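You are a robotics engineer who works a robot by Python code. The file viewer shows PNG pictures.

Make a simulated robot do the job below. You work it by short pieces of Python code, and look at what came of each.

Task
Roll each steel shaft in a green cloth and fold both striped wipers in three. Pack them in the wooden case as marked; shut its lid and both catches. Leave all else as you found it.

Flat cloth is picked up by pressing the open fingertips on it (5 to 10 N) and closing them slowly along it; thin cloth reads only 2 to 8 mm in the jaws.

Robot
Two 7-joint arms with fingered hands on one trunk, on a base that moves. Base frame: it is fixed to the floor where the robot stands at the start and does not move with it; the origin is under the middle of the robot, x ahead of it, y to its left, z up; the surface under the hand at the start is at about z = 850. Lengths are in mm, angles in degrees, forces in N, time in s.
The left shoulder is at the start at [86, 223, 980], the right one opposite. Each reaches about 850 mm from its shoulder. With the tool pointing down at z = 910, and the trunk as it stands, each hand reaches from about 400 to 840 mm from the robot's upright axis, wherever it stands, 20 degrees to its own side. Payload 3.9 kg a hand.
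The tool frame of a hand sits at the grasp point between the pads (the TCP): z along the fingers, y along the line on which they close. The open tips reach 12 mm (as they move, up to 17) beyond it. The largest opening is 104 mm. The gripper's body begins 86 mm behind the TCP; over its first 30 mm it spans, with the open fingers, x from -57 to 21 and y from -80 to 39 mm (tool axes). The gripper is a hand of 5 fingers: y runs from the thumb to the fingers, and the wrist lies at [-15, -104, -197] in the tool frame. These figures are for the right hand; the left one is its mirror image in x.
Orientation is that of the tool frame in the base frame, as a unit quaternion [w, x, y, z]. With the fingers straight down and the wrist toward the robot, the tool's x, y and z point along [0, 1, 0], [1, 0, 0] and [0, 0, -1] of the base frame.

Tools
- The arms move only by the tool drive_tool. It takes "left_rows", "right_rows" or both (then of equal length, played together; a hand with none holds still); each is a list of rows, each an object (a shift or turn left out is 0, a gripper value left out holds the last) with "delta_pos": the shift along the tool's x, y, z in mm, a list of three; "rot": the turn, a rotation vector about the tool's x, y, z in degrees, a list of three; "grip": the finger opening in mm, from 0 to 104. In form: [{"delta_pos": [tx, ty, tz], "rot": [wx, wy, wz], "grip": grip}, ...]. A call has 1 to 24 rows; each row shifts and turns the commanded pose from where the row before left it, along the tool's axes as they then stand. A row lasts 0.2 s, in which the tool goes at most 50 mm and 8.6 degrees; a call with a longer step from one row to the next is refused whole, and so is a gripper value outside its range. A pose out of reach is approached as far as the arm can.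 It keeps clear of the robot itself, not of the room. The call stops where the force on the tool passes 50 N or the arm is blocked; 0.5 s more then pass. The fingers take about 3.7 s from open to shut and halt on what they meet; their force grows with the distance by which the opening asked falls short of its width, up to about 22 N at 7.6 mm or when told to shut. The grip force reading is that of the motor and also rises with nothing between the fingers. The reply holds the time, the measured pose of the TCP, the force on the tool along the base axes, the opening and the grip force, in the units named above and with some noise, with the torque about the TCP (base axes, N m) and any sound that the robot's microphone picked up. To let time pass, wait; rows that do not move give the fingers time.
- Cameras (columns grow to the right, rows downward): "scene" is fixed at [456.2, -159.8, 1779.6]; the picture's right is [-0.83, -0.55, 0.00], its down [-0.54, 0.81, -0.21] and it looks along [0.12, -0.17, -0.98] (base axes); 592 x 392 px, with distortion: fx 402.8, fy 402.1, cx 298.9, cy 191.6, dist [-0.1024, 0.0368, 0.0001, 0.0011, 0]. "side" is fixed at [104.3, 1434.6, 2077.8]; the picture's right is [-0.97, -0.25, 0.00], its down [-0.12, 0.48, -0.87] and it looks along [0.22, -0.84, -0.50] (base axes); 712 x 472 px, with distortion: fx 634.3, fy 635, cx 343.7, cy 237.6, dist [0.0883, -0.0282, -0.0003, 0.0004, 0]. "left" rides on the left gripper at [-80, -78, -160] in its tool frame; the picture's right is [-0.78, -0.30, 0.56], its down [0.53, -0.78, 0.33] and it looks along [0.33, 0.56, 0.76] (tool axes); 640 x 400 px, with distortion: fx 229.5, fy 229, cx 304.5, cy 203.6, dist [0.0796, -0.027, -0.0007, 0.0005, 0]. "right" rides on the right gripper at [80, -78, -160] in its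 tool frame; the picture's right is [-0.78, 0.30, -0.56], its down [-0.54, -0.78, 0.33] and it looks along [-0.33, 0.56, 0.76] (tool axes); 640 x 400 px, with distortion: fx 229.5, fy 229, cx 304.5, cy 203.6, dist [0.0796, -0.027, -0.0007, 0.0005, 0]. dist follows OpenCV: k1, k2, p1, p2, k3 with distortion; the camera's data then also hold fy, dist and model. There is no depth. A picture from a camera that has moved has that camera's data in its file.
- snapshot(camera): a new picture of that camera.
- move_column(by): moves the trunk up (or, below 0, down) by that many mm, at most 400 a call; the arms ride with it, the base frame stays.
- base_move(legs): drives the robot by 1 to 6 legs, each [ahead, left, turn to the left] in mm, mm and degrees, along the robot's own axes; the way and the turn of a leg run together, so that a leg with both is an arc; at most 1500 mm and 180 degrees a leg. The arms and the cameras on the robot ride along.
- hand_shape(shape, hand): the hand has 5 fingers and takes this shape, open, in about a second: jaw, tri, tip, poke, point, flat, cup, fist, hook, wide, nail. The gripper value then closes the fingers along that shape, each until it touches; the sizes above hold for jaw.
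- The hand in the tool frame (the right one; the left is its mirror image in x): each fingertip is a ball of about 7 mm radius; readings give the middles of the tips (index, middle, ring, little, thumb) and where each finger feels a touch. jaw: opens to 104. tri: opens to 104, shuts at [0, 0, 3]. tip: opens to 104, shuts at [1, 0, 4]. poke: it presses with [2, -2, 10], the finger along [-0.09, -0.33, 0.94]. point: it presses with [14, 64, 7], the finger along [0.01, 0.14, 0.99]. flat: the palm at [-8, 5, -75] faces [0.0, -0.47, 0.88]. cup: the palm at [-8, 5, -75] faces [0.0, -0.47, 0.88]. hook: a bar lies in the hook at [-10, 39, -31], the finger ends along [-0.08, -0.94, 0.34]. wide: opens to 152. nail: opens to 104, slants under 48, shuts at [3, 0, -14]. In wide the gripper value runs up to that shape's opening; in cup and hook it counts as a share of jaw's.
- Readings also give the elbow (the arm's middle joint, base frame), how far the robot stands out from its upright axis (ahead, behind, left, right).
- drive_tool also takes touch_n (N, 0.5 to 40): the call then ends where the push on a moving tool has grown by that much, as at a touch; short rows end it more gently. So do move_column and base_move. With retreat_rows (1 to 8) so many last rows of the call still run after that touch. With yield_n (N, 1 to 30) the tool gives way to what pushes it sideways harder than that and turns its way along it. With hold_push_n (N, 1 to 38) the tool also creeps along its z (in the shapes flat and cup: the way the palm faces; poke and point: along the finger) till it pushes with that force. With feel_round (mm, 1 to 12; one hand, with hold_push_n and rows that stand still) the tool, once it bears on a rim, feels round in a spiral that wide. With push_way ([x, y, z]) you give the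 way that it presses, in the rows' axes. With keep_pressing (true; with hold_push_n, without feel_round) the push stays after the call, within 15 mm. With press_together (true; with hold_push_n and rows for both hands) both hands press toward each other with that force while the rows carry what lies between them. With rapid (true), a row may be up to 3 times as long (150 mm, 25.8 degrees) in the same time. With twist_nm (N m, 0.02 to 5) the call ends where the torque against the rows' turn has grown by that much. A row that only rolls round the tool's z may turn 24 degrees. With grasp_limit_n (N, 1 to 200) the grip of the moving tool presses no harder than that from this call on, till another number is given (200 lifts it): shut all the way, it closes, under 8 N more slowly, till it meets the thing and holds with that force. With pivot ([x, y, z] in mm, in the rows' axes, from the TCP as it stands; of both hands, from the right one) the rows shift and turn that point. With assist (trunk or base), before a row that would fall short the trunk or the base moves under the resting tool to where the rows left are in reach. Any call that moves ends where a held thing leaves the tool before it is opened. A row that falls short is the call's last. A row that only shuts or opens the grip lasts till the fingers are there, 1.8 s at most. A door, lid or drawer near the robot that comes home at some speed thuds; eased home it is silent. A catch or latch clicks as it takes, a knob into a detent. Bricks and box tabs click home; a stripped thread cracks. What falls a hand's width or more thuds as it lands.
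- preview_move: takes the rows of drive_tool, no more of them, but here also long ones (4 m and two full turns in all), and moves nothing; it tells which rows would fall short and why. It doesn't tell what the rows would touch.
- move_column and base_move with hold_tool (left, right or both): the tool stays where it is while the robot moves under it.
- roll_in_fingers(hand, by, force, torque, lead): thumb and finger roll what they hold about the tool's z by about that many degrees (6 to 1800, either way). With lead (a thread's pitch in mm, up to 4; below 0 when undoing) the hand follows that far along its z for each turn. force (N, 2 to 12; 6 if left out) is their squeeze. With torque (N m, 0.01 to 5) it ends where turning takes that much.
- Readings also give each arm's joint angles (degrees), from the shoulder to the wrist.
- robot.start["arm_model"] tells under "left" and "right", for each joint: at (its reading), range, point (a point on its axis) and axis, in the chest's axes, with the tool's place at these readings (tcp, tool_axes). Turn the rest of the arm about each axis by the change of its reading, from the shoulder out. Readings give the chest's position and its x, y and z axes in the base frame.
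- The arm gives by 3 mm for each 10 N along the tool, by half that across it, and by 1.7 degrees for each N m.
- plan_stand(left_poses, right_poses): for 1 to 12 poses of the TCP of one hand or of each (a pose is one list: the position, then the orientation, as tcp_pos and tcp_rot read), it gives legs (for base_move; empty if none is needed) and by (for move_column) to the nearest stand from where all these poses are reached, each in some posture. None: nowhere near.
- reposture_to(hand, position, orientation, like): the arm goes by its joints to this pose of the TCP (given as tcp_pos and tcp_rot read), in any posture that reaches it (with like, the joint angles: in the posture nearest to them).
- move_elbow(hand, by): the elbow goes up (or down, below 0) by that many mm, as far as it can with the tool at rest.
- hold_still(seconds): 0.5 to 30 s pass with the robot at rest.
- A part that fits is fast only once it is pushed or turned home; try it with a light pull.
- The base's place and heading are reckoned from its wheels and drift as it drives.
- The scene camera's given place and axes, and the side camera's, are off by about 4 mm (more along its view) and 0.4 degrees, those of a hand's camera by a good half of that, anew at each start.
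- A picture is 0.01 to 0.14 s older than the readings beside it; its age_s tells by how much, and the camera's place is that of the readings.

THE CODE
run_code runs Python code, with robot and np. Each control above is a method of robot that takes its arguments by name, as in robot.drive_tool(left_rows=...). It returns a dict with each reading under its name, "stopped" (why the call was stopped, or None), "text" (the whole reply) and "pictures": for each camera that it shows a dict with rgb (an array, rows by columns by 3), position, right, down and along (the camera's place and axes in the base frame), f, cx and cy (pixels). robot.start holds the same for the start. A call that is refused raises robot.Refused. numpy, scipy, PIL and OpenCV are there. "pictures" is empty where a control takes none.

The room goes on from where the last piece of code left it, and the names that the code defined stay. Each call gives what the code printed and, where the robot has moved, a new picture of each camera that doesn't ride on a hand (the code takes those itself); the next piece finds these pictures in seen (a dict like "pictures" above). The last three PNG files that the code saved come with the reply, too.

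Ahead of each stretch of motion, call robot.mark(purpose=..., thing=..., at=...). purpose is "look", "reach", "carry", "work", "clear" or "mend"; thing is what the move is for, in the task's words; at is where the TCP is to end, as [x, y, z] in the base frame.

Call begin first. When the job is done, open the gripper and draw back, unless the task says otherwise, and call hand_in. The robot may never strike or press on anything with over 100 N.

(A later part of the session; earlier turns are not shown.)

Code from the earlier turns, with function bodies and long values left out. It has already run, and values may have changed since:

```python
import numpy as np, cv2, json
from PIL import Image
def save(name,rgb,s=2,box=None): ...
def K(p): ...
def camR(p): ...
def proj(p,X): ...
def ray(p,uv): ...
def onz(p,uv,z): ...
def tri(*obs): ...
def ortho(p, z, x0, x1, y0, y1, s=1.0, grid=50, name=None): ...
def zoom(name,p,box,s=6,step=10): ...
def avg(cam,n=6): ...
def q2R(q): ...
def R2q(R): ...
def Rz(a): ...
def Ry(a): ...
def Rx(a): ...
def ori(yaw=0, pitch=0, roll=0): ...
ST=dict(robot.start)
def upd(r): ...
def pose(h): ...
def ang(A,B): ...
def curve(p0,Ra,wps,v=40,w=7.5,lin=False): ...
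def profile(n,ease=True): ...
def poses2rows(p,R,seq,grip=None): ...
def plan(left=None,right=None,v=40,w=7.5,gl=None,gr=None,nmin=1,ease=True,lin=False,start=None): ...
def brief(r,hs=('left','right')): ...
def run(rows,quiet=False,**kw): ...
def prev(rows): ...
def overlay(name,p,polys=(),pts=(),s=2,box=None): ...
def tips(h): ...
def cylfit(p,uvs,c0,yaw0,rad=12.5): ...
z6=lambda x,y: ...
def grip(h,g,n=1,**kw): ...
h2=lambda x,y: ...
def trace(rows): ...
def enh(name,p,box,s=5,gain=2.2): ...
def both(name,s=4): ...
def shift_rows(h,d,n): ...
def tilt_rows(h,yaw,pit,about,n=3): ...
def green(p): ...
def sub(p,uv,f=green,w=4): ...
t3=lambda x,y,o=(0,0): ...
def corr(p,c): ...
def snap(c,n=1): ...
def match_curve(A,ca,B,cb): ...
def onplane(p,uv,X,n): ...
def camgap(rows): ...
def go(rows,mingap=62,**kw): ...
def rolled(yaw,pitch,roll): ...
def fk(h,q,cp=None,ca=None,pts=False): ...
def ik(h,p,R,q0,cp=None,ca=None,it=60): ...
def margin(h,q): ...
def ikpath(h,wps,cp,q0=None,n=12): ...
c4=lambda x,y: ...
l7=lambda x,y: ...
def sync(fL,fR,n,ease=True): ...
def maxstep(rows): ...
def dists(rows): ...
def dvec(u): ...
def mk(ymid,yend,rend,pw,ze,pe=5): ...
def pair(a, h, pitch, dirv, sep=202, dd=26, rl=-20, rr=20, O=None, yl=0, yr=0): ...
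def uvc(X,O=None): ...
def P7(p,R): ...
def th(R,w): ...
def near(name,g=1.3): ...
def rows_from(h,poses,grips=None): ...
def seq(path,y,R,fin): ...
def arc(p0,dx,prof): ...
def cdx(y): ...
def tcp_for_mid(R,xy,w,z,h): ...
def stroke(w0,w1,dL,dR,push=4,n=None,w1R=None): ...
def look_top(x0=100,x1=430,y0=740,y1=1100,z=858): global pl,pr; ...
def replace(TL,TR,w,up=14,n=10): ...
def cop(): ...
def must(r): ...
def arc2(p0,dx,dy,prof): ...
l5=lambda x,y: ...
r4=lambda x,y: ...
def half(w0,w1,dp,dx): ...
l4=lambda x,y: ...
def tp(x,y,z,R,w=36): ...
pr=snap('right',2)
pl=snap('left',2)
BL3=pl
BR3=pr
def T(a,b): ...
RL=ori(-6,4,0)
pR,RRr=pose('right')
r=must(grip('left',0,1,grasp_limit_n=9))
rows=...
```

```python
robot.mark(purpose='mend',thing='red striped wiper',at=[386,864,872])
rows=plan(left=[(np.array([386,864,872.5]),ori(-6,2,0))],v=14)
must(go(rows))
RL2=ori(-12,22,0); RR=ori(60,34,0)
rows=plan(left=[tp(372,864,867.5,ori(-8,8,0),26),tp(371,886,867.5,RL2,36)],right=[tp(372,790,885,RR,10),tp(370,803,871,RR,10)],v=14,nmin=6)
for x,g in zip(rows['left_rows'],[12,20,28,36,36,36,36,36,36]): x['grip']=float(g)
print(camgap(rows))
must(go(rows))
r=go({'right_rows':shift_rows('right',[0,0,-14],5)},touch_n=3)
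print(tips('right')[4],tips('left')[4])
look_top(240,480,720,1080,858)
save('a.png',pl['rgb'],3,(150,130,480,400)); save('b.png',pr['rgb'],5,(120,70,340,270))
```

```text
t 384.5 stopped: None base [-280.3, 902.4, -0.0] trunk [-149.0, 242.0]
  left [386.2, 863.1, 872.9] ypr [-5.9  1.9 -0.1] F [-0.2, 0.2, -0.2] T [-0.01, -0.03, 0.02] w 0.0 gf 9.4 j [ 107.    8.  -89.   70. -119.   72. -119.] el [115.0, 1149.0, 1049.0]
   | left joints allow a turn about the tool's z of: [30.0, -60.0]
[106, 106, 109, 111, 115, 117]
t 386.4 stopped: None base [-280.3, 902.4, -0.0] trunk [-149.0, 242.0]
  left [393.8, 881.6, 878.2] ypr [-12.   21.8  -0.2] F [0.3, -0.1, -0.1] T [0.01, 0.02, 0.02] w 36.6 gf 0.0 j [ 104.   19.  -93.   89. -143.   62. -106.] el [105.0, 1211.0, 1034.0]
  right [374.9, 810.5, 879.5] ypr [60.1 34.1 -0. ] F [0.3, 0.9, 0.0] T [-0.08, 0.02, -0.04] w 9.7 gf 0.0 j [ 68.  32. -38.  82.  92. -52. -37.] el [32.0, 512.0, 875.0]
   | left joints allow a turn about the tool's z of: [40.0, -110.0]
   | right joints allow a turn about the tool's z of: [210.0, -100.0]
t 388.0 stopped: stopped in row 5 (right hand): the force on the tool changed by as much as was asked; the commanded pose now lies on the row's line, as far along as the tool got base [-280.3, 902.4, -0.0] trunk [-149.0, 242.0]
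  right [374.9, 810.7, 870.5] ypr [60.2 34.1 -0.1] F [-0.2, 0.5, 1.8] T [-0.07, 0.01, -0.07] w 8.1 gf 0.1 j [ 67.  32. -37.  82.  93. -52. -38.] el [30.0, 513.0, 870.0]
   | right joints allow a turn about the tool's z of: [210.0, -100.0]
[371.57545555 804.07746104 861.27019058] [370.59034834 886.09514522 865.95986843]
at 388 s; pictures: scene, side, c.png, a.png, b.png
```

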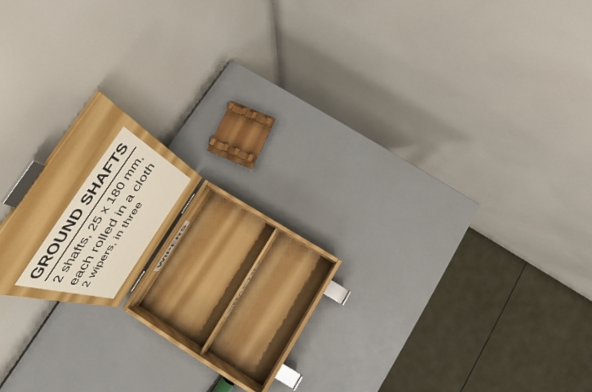

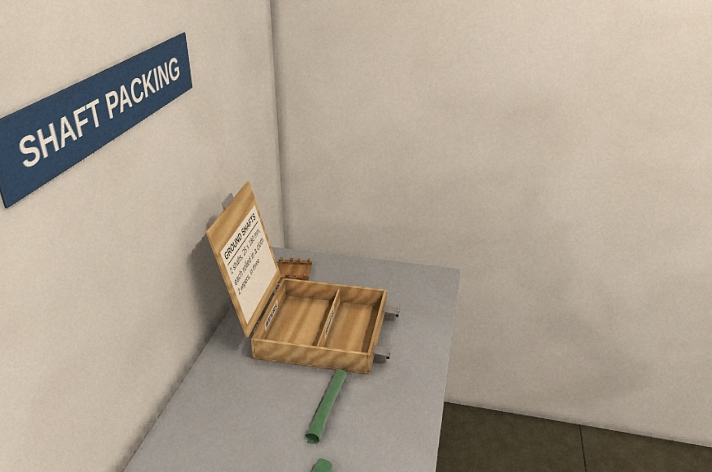

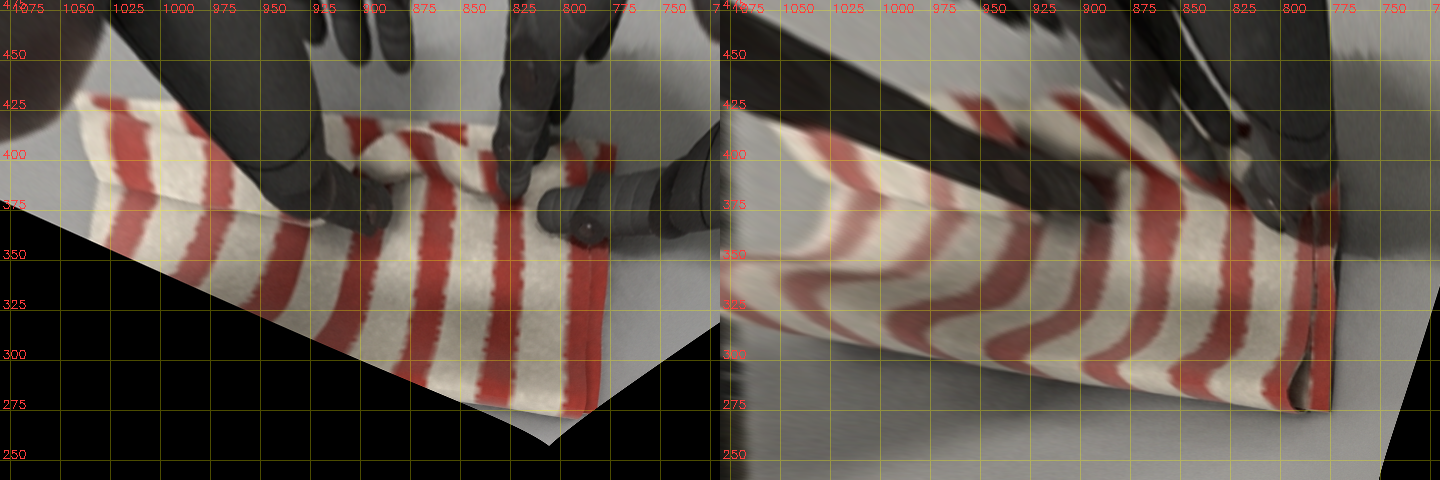

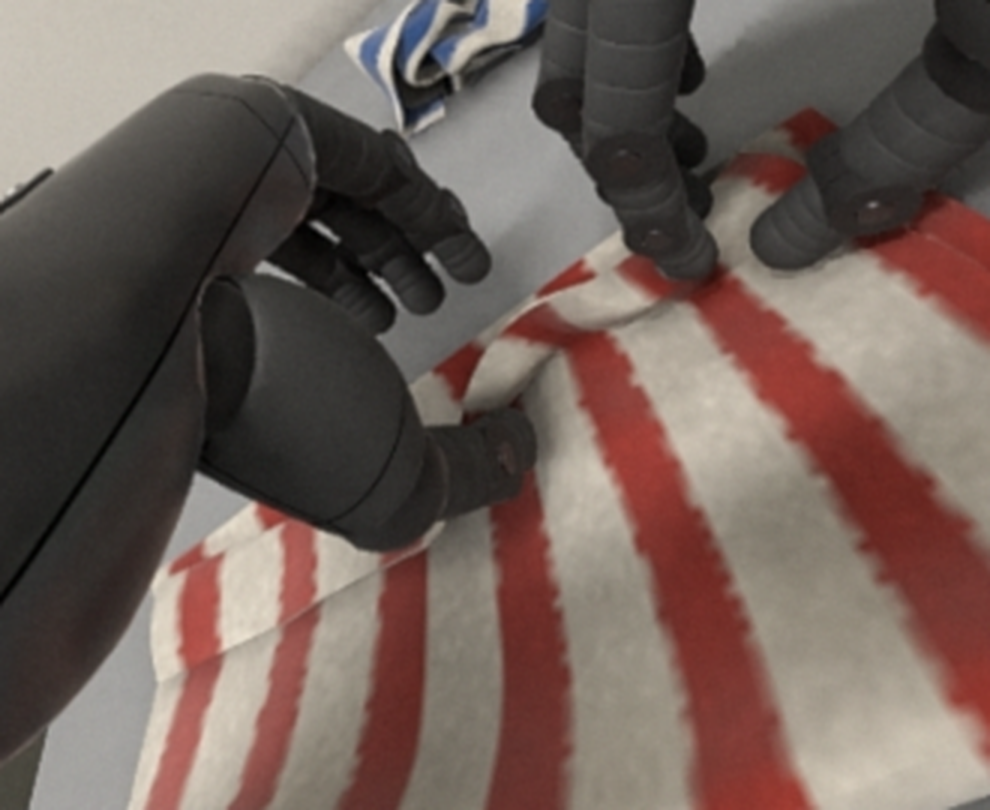

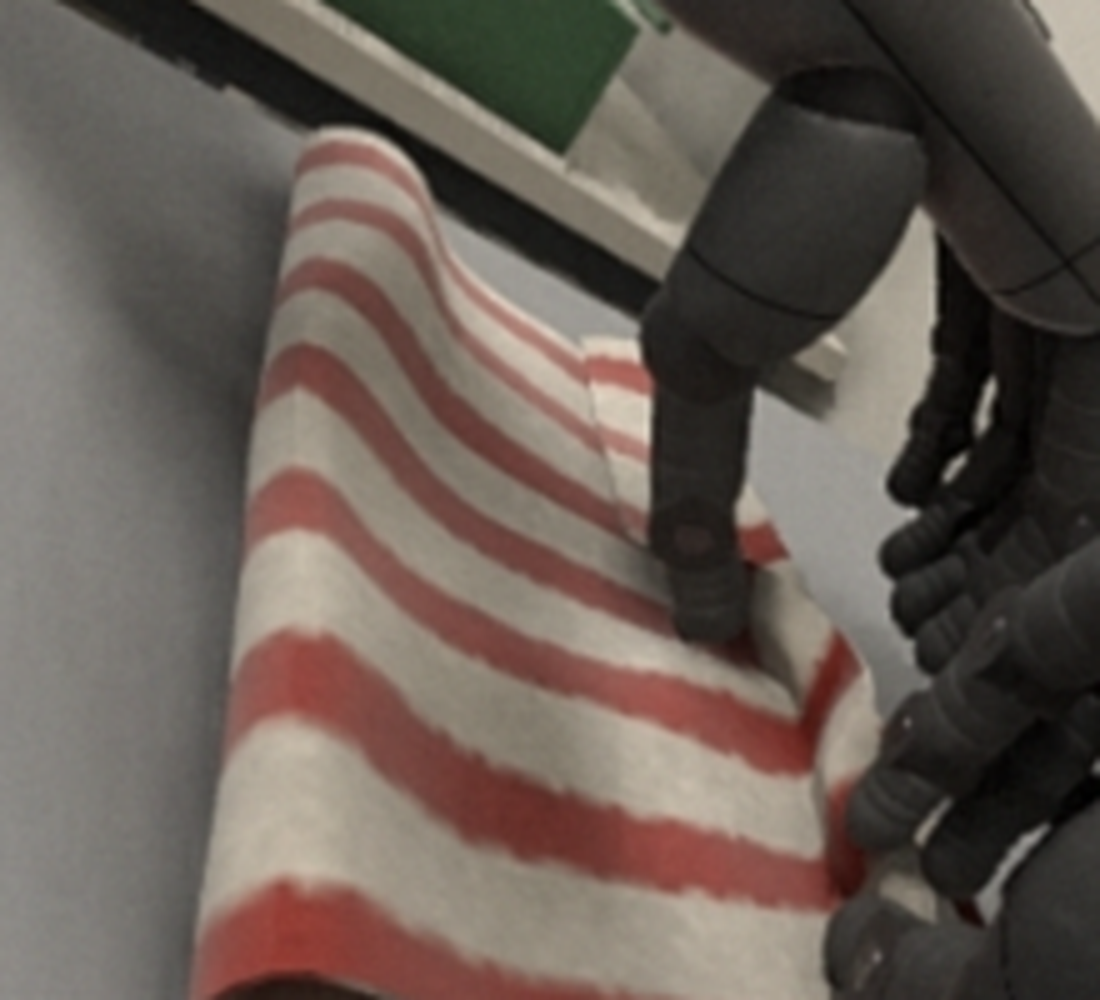

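```python
robot.mark(purpose='mend',thing='red striped wiper',at=[412,960,879])
rows=plan(left=[tp(378,905,867.5,RL2,36),tp(389,965,868,RL2,36)],v=13,lin=True)
must(go(rows))
print(tips('right')[4],tips('left')[4],ST['right_contact_force'])
look_top(240,480,720,1080,858)
save('a.png',pl['rgb'],3,(150,130,480,400)); save('b.png',pr['rgb'],5,(120,70,340,270))
```

```text
t 390.4 stopped: None base [-280.3, 902.4, -0.0] trunk [-149.0, 242.0]
  left [411.7, 960.7, 879.5] ypr [-12.   21.8  -0.2] F [0.4, -0.4, -0.3] T [0.03, 0.02, 0.04] w 36.6 gf 0.1 j [ 105.   30.  -93.   91. -140.   55. -112.] el [84.0, 1268.0, 1033.0]
   | left joints allow a turn about the tool's z of: [30.0, -120.0]
[371.31814375 804.45773824 861.97945763] [388.49034834 965.09514522 867.45986843] [0.0, 0.6, 3.6]
at 390 s; pictures: scene, side, c.png, a.png, b.png
```

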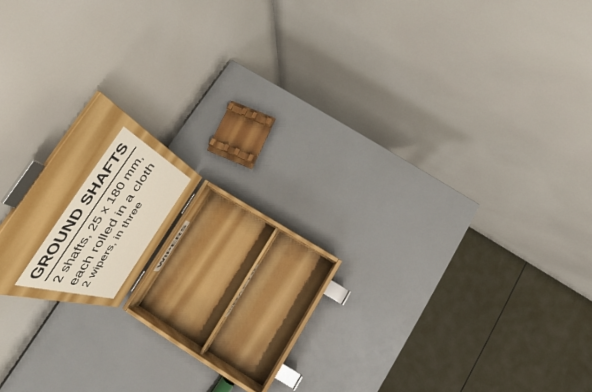

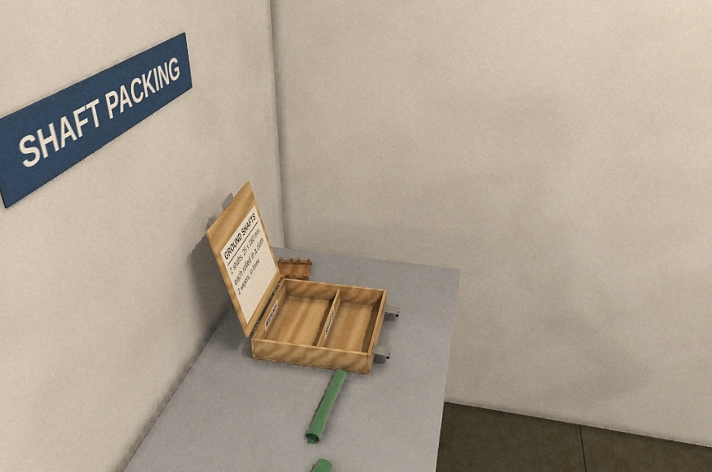

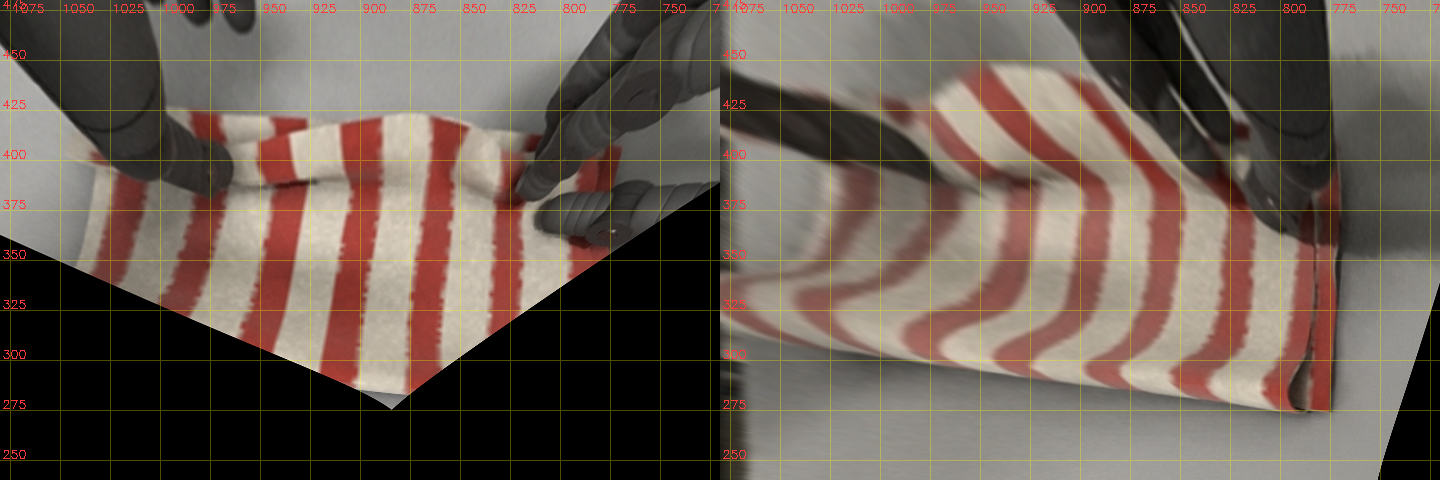

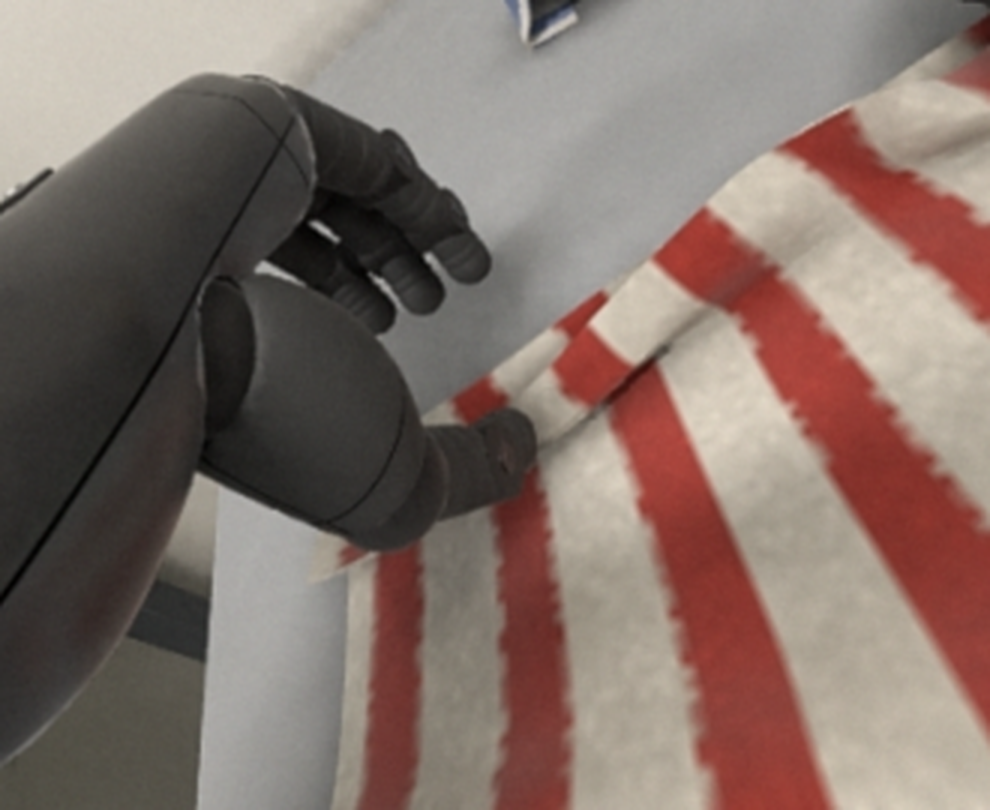

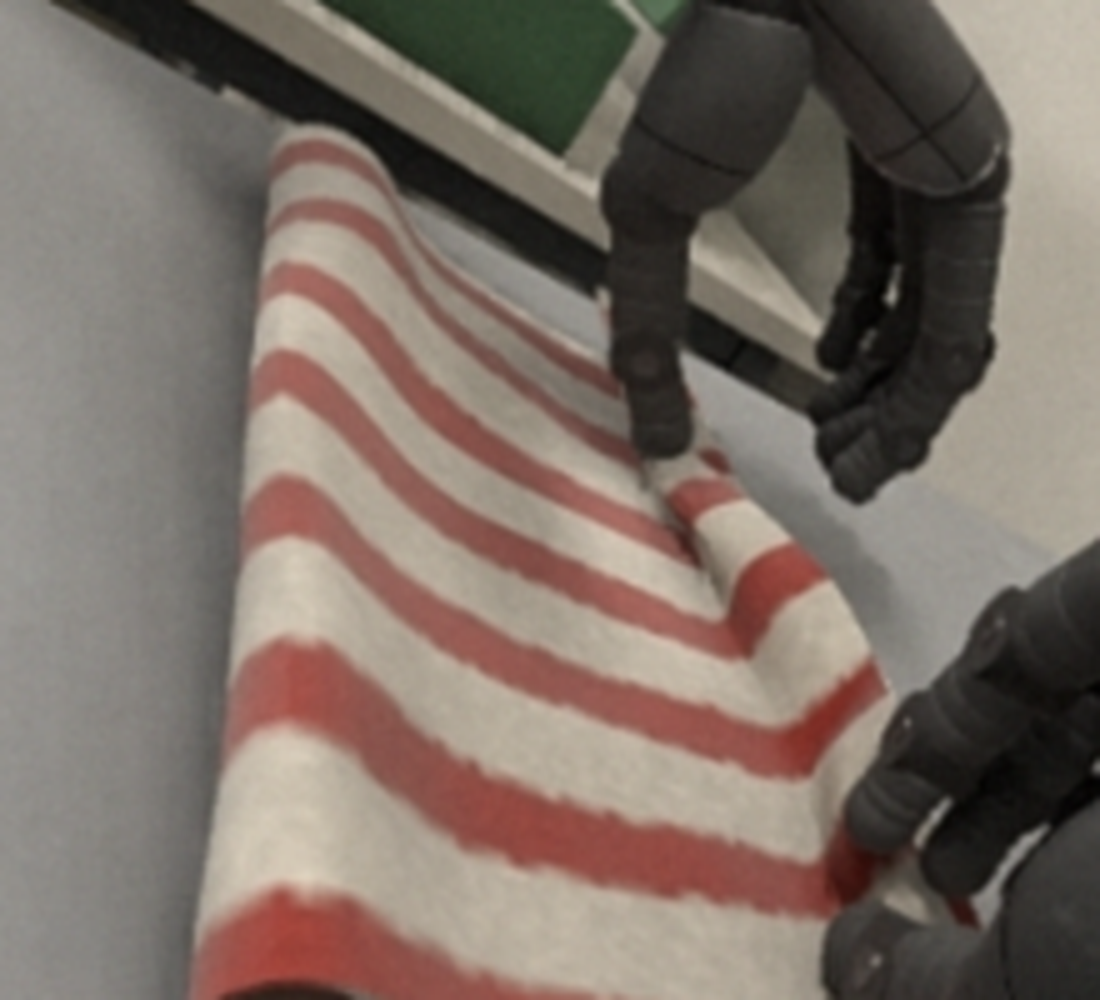

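```python
robot.mark(purpose='mend',thing='red striped wiper',at=[440,1040,890])
rows=plan(left=[tp(397,1005,868,RL2,36),tp(414,1036,868,RL2,36),tp(418,1044,885,RL2,36)],v=14,lin=True)
must(go(rows))
look_top(240,480,720,1080,858)
save('a.png',pl['rgb'],3,(200,130,640,400)); save('b.png',pr['rgb'],5,(120,70,340,270))
```

```text
t 393.6 stopped: None base [-280.3, 902.4, -0.0] trunk [-149.0, 242.0]
  left [440.0, 1038.3, 896.7] ypr [-12.   22.1   0.2] F [0.5, 0.1, -0.3] T [-0.01, 0.02, -0.01] w 36.6 gf 0.1 j [ 106.   37.  -93.   87. -132.   47. -124.] el [61.0, 1305.0, 1041.0]
   | left joints allow a turn about the tool's z of: [20.0, -120.0]
at 394 s; pictures: scene, side, c.png, a.png, b.png
```

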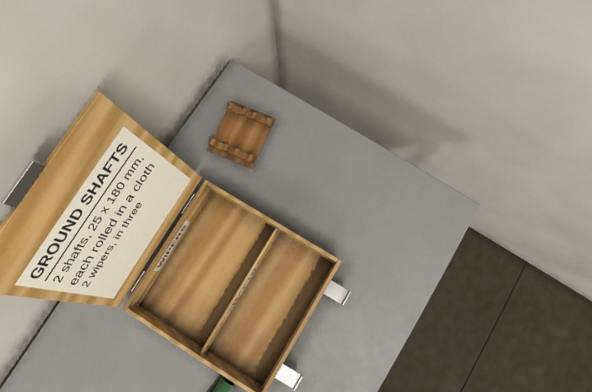

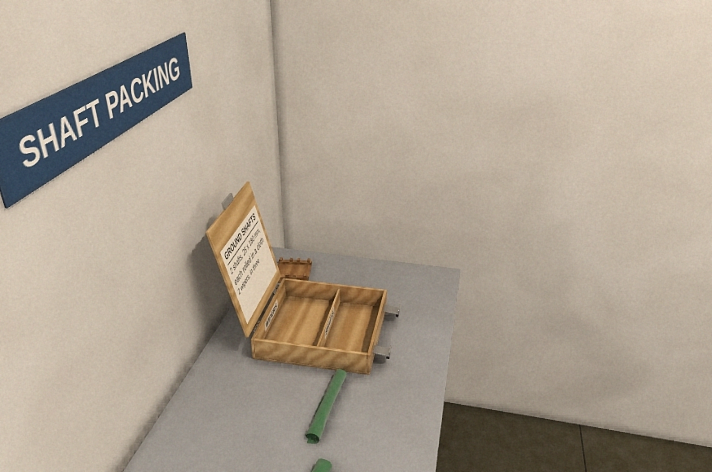

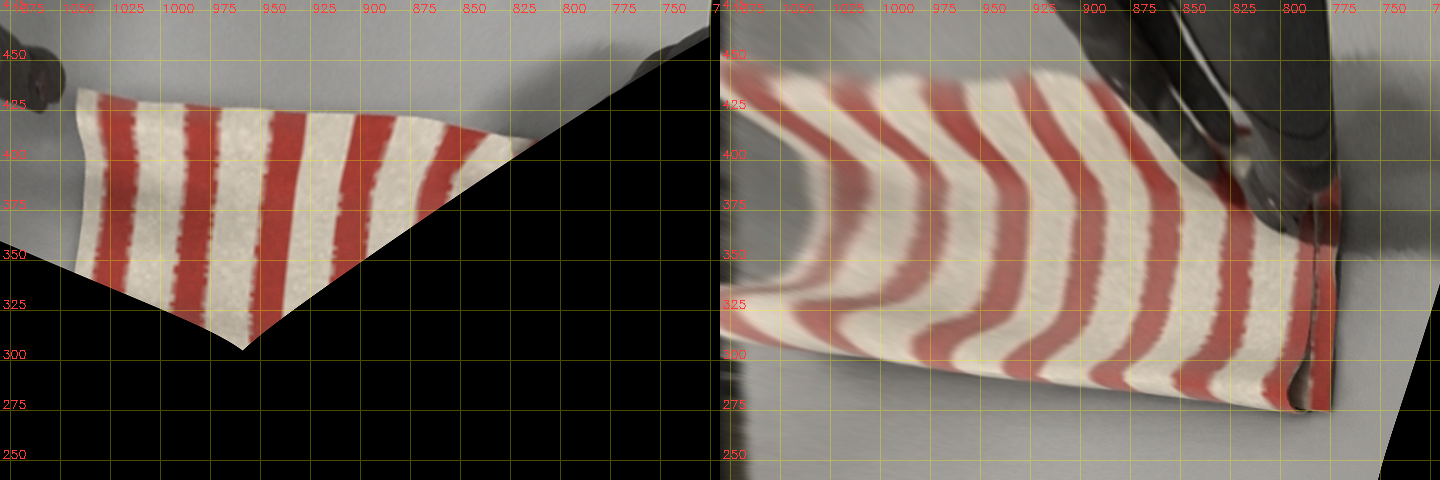

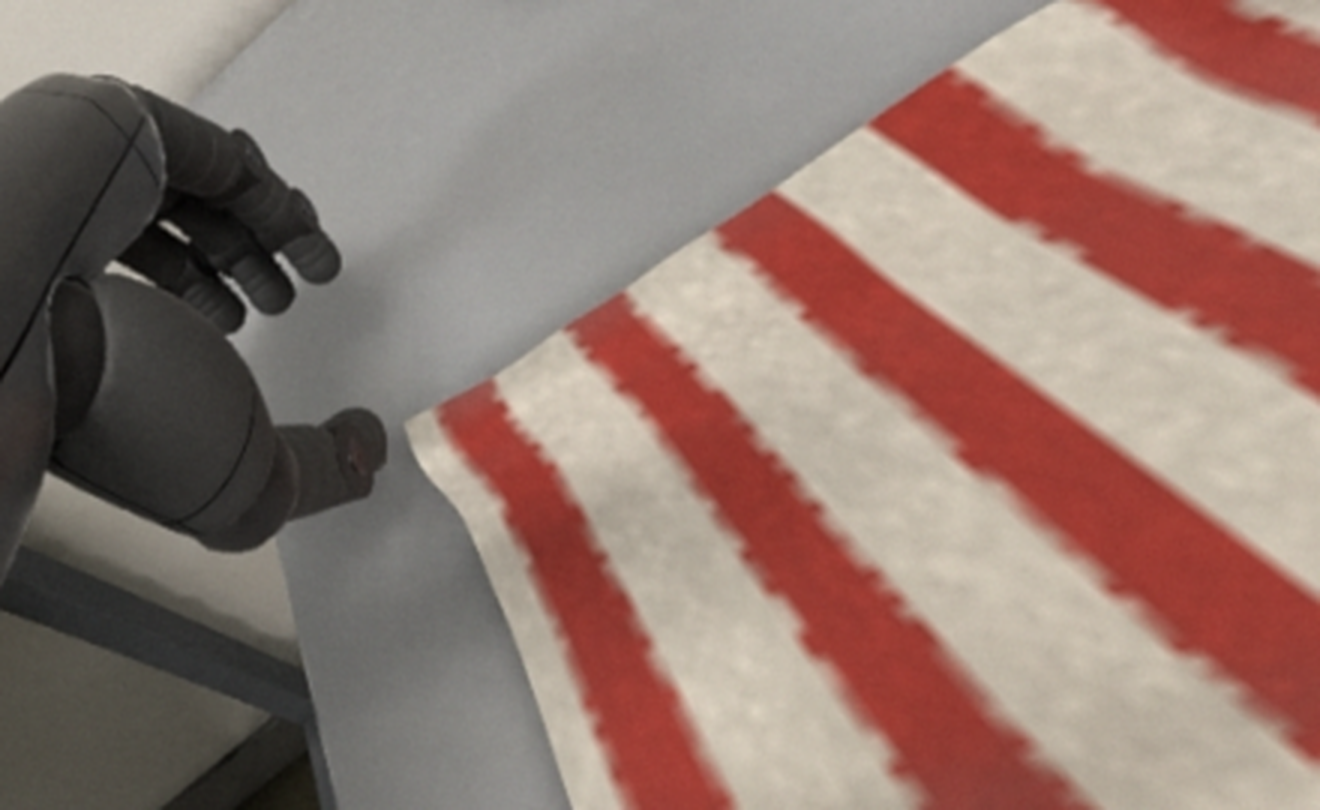

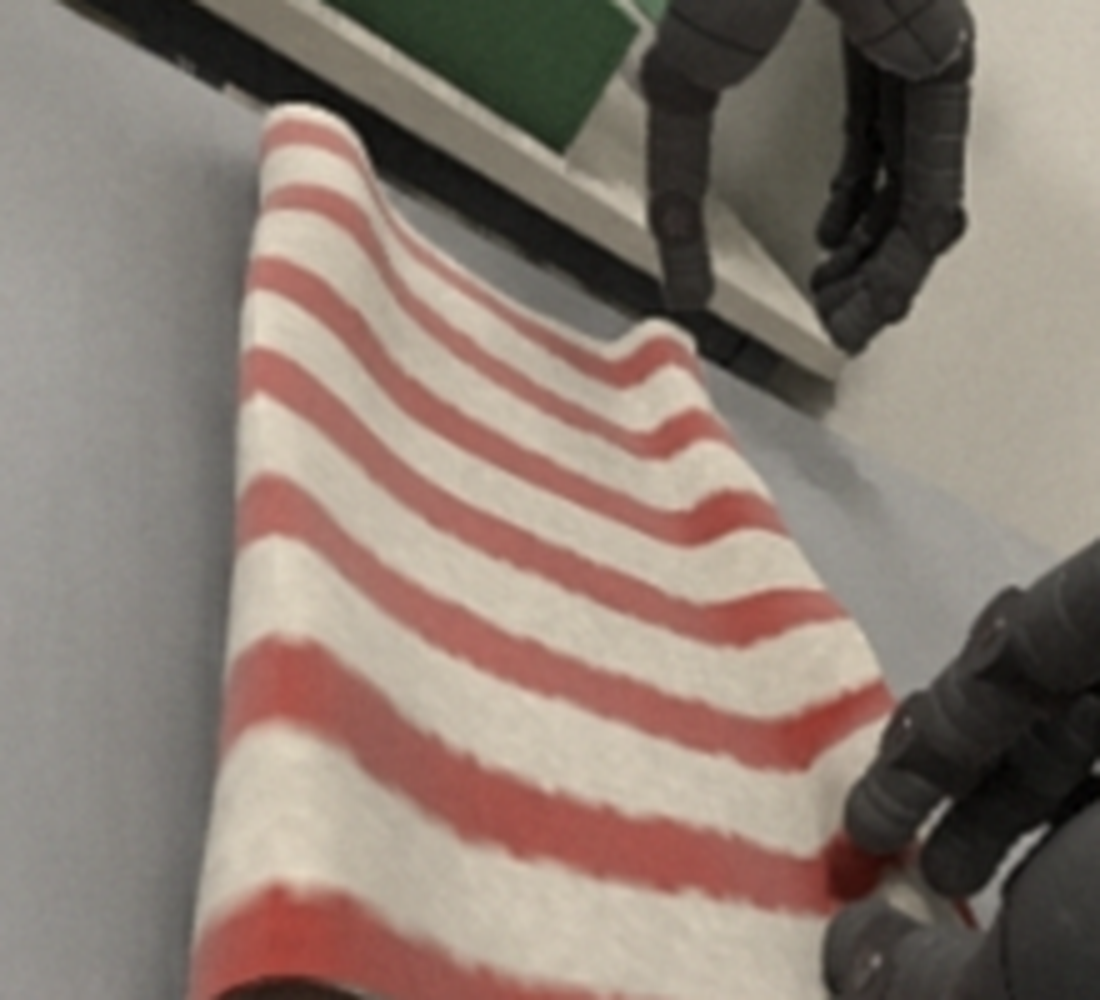

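```python
pR,RRr=pose('right')
RL3=ori(-8,0,0)
robot.mark(purpose='mend',thing='red striped wiper',at=[322,1000,925])
rows=plan(left=[(np.array([400,1030,925.]),RL2),(np.array([322,1000,925.]),RL3)],right=[(pR+np.array([0,-3,25]),RRr),(np.array([390,740,935.]),ori(45,22,0))],v=30,gl=14,gr=30)
must(go(rows))
look_top(240,480,720,1080,858)
save('a.png',pl['rgb'],3,(200,130,640,400)); save('b.png',pr['rgb'],4,(60,60,340,300))
```

```text
t 395.5 stopped: None base [-280.3, 902.4, -0.0] trunk [-149.0, 242.0]
  left [322.3, 1000.2, 925.0] ypr [-8.2  0.2  0. ] F [0.7, -0.3, -0.4] T [0.04, 0.08, 0.03] w 16.1 gf 0.1 j [ 116.   34.  -92.   96. -108.   74. -122.] el [63.0, 1289.0, 1093.0]
  right [390.3, 740.2, 934.0] ypr [45.2 21.9  0.2] F [0.1, 0.4, -0.3] T [-0.03, -0.02, -0.03] w 30.6 gf 0.1 j [ 80.  38. -42.  83.  79. -62. -14.] el [41.0, 486.0, 937.0]
   | left joints allow a turn about the tool's z of: [30.0, -120.0]
   | right joints allow a turn about the tool's z of: [180.0, -80.0]
at 396 s; pictures: scene, side, c.png, a.png, b.png
```

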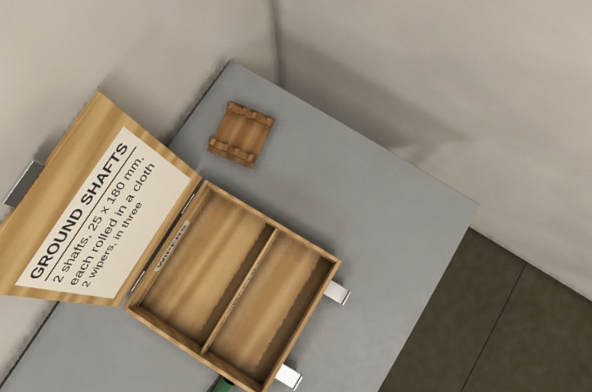

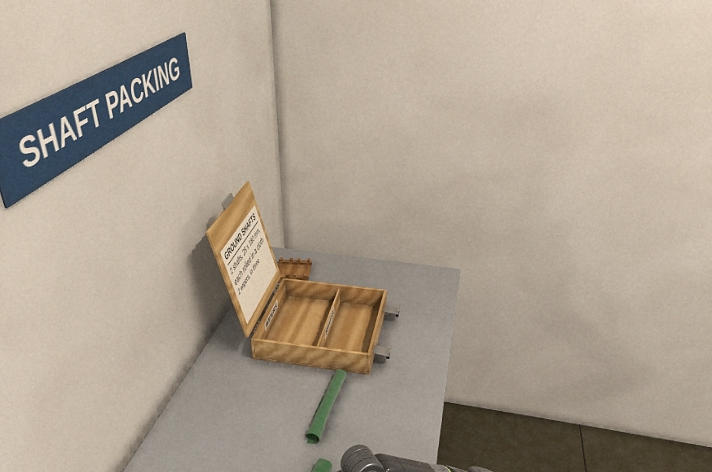

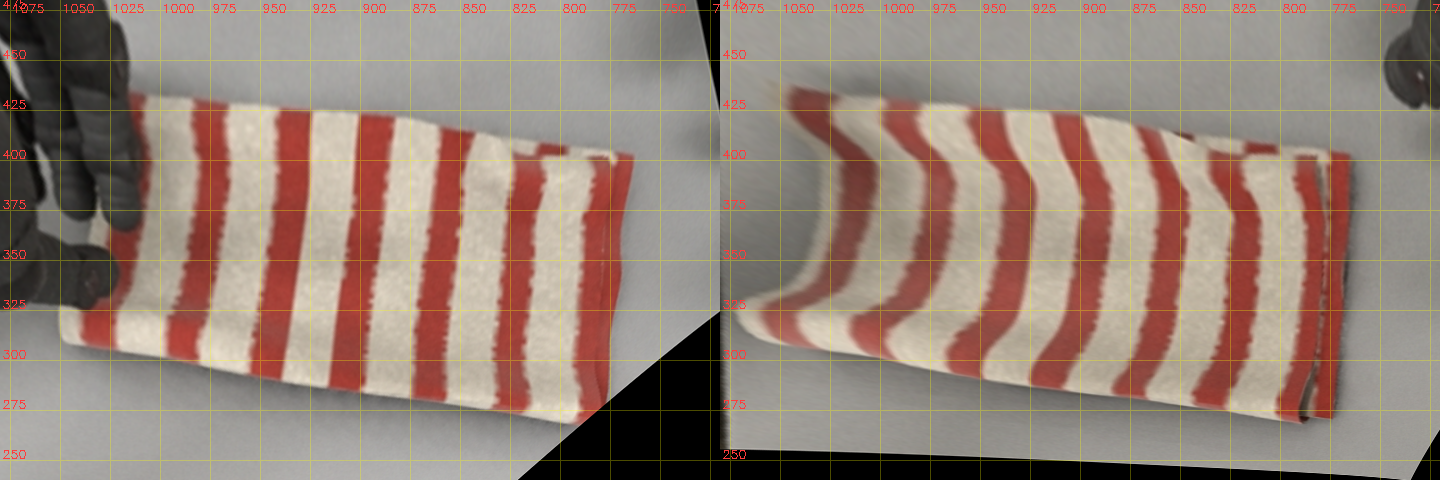

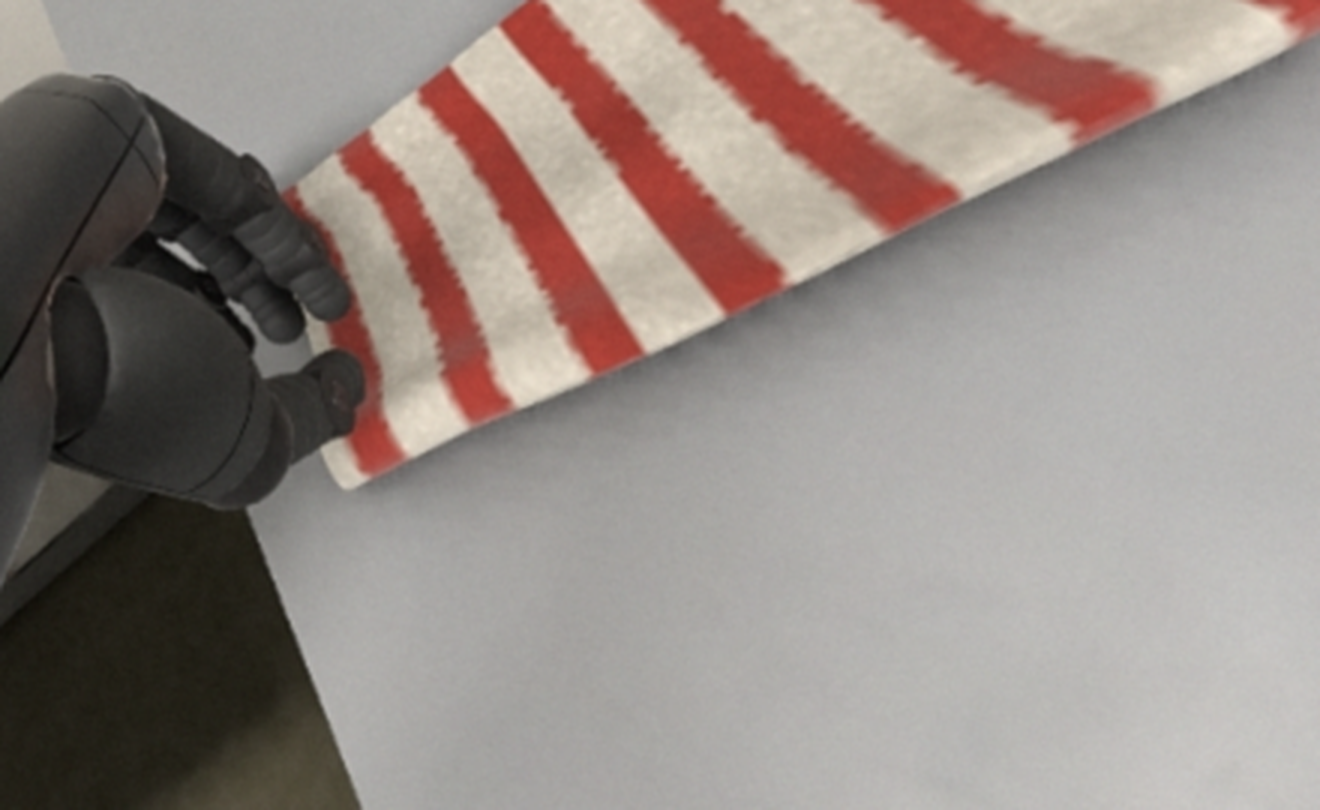

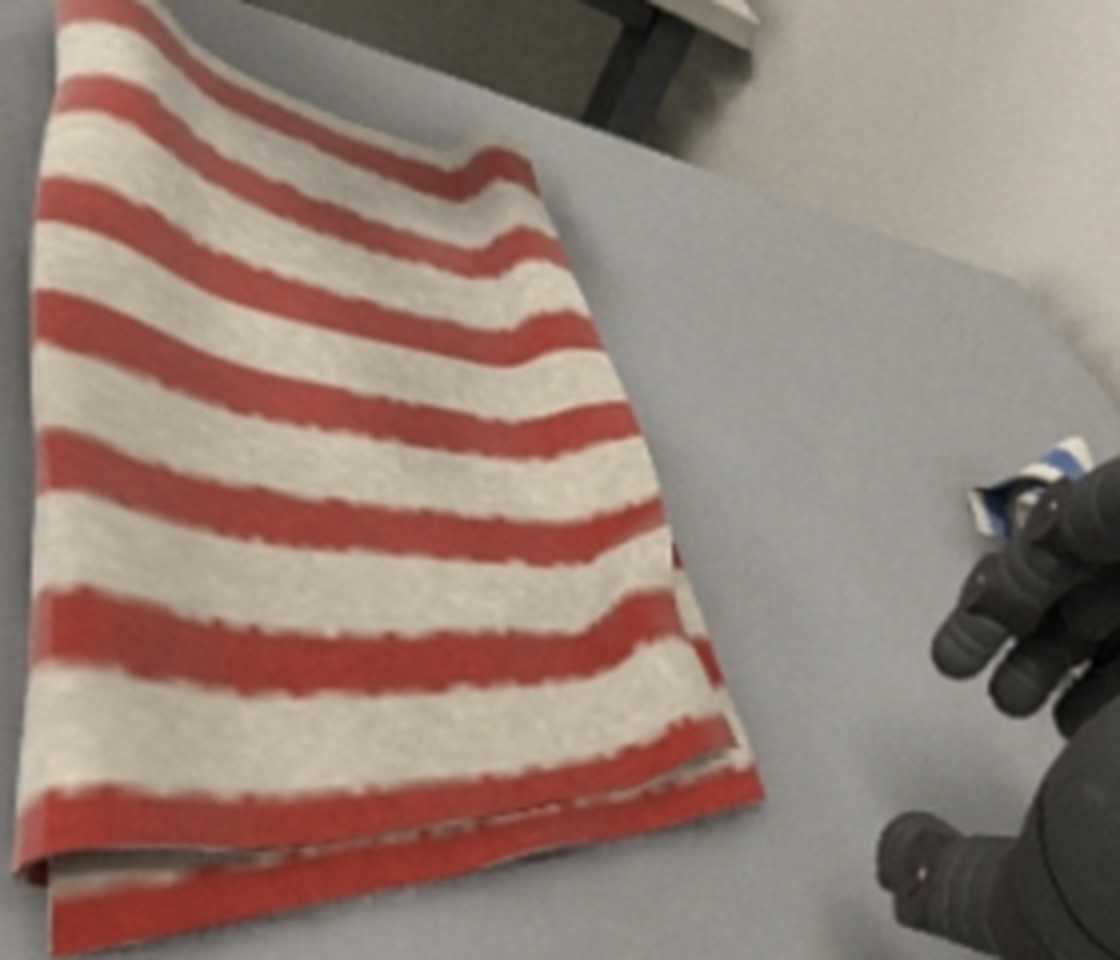

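```python
enh('a.png',BR3,(90,55,300,220),6,1.3); enh('b.png',BL3,(300,20,470,175),7,1.3)
print(BR3['position'],BL3['position'],pl['position'])
ims=[ortho(p,865,540,820,580,940,2,grid=25) for p in (BL3,BR3)]
Image.fromarray(np.hstack(ims)).save('c.png')
for n in ['BL1','BR1','BL2','BR2']: print(n,globals()[n]['position'])
```

```text
[ 335.98139344  667.55782135 1126.91493237] [ 229.9930734   912.28929308 1027.62605551] [ 232.93166922  933.6143693  1082.631715  ]
BL1 [ 420.3206666   998.63549296 1095.31302672]
BR1 [ 401.23473012  827.12969974 1083.90398249]
BL2 [ 241.62759697  974.73602699 1125.65622109]
BR2 [ 255.58038958  864.46066231 1130.23446072]
at 396 s; pictures: a.png, b.png, c.png
```

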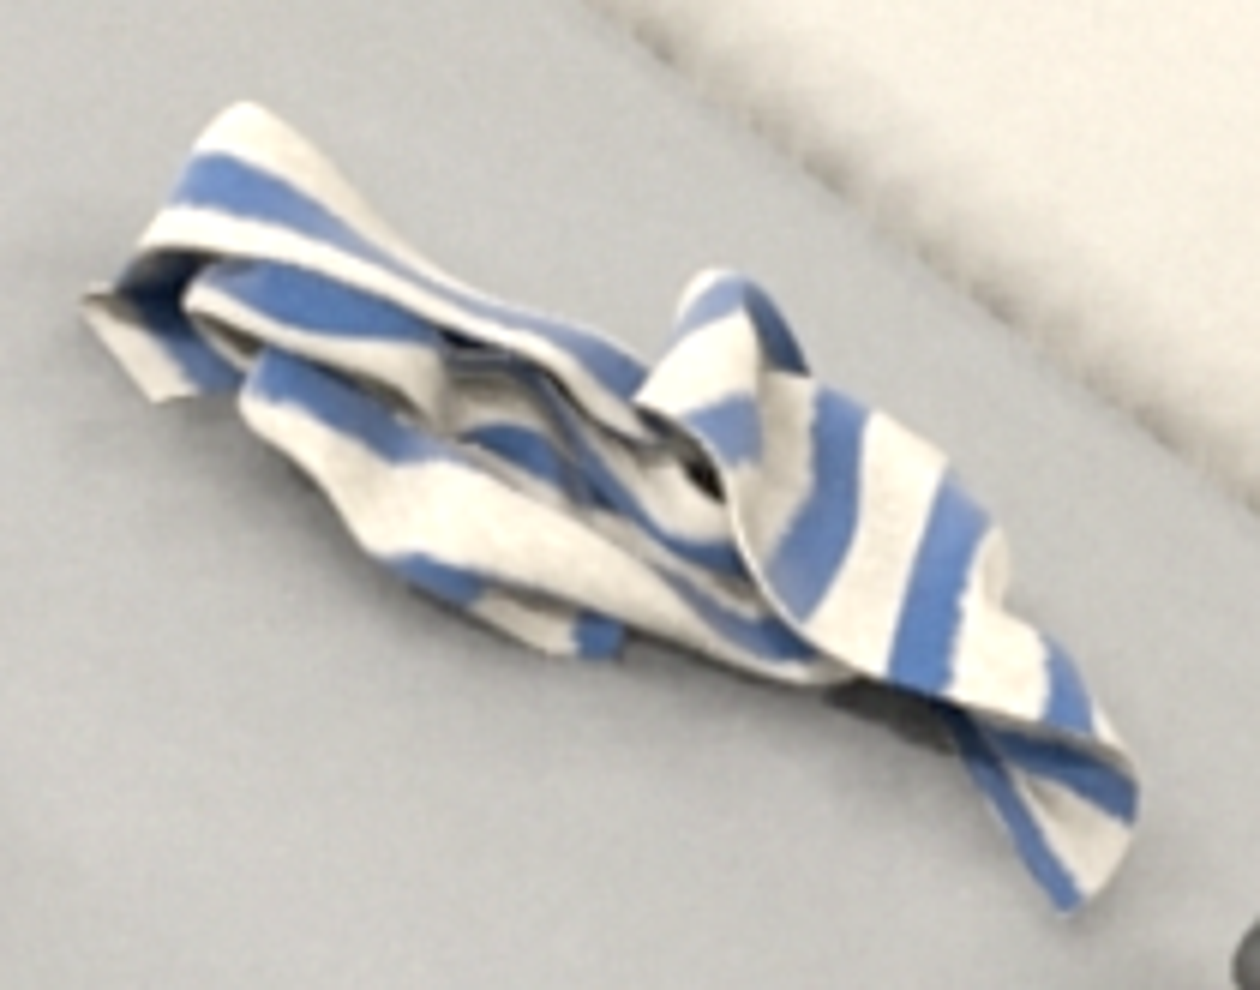

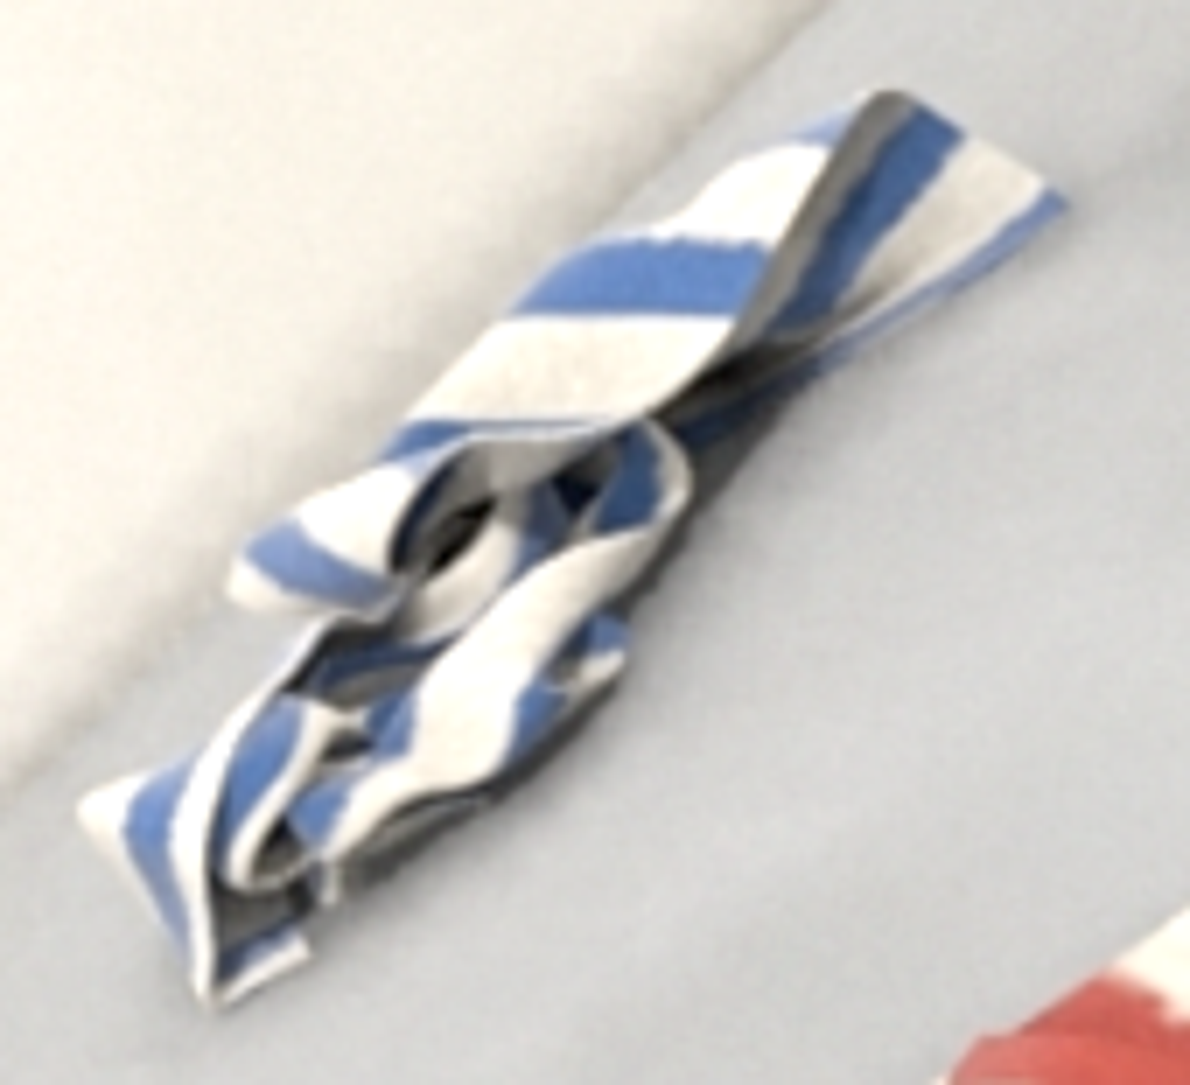

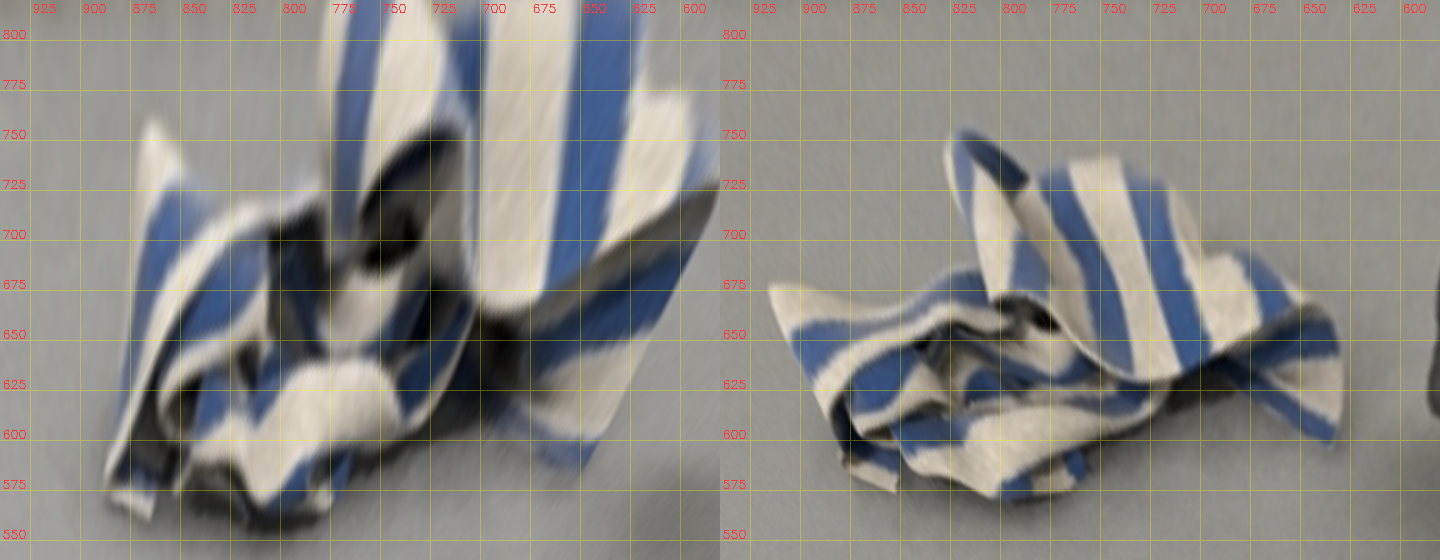

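```python
REDL,REDR=pl,pr
robot.mark(purpose='reach',thing='blue striped wiper',at=[580,560,934])
r=upd(robot.base_move(legs=[[185,-172,0]])); brief(r)
pr=snap('right',3); pl=snap('left',3)
BL4,BR4=pl,pr
save('a.png',pl['rgb'],2); save('b.png',pr['rgb'],2)
ims=[ortho(p,865,540,820,580,940,2,grid=25) for p in (pl,pr)]
Image.fromarray(np.hstack(ims)).save('c.png')
```

```text
t 398.0 stopped: None base [-93.8, 735.0, 0.3] trunk [-150.0, 241.0]
  left [507.0, 836.3, 925.4] ypr [-7.9  0.2  0.1] F [0.2, -0.1, -0.3] T [0.02, 0.02, 0.02] w 15.9 gf 0.0 j [ 116.   34.  -92.   96. -108.   74. -122.] el [247.0, 1124.0, 1093.0]
  right [576.5, 577.4, 934.6] ypr [45.6 21.9  0.1] F [0.8, 0.8, -0.1] T [-0.07, 0.06, 0.0] w 30.6 gf 0.0 j [ 80.  38. -42.  83.  79. -62. -14.] el [229.0, 321.0, 937.0]
at 398 s; pictures: scene, side, a.png, b.png, c.png
```

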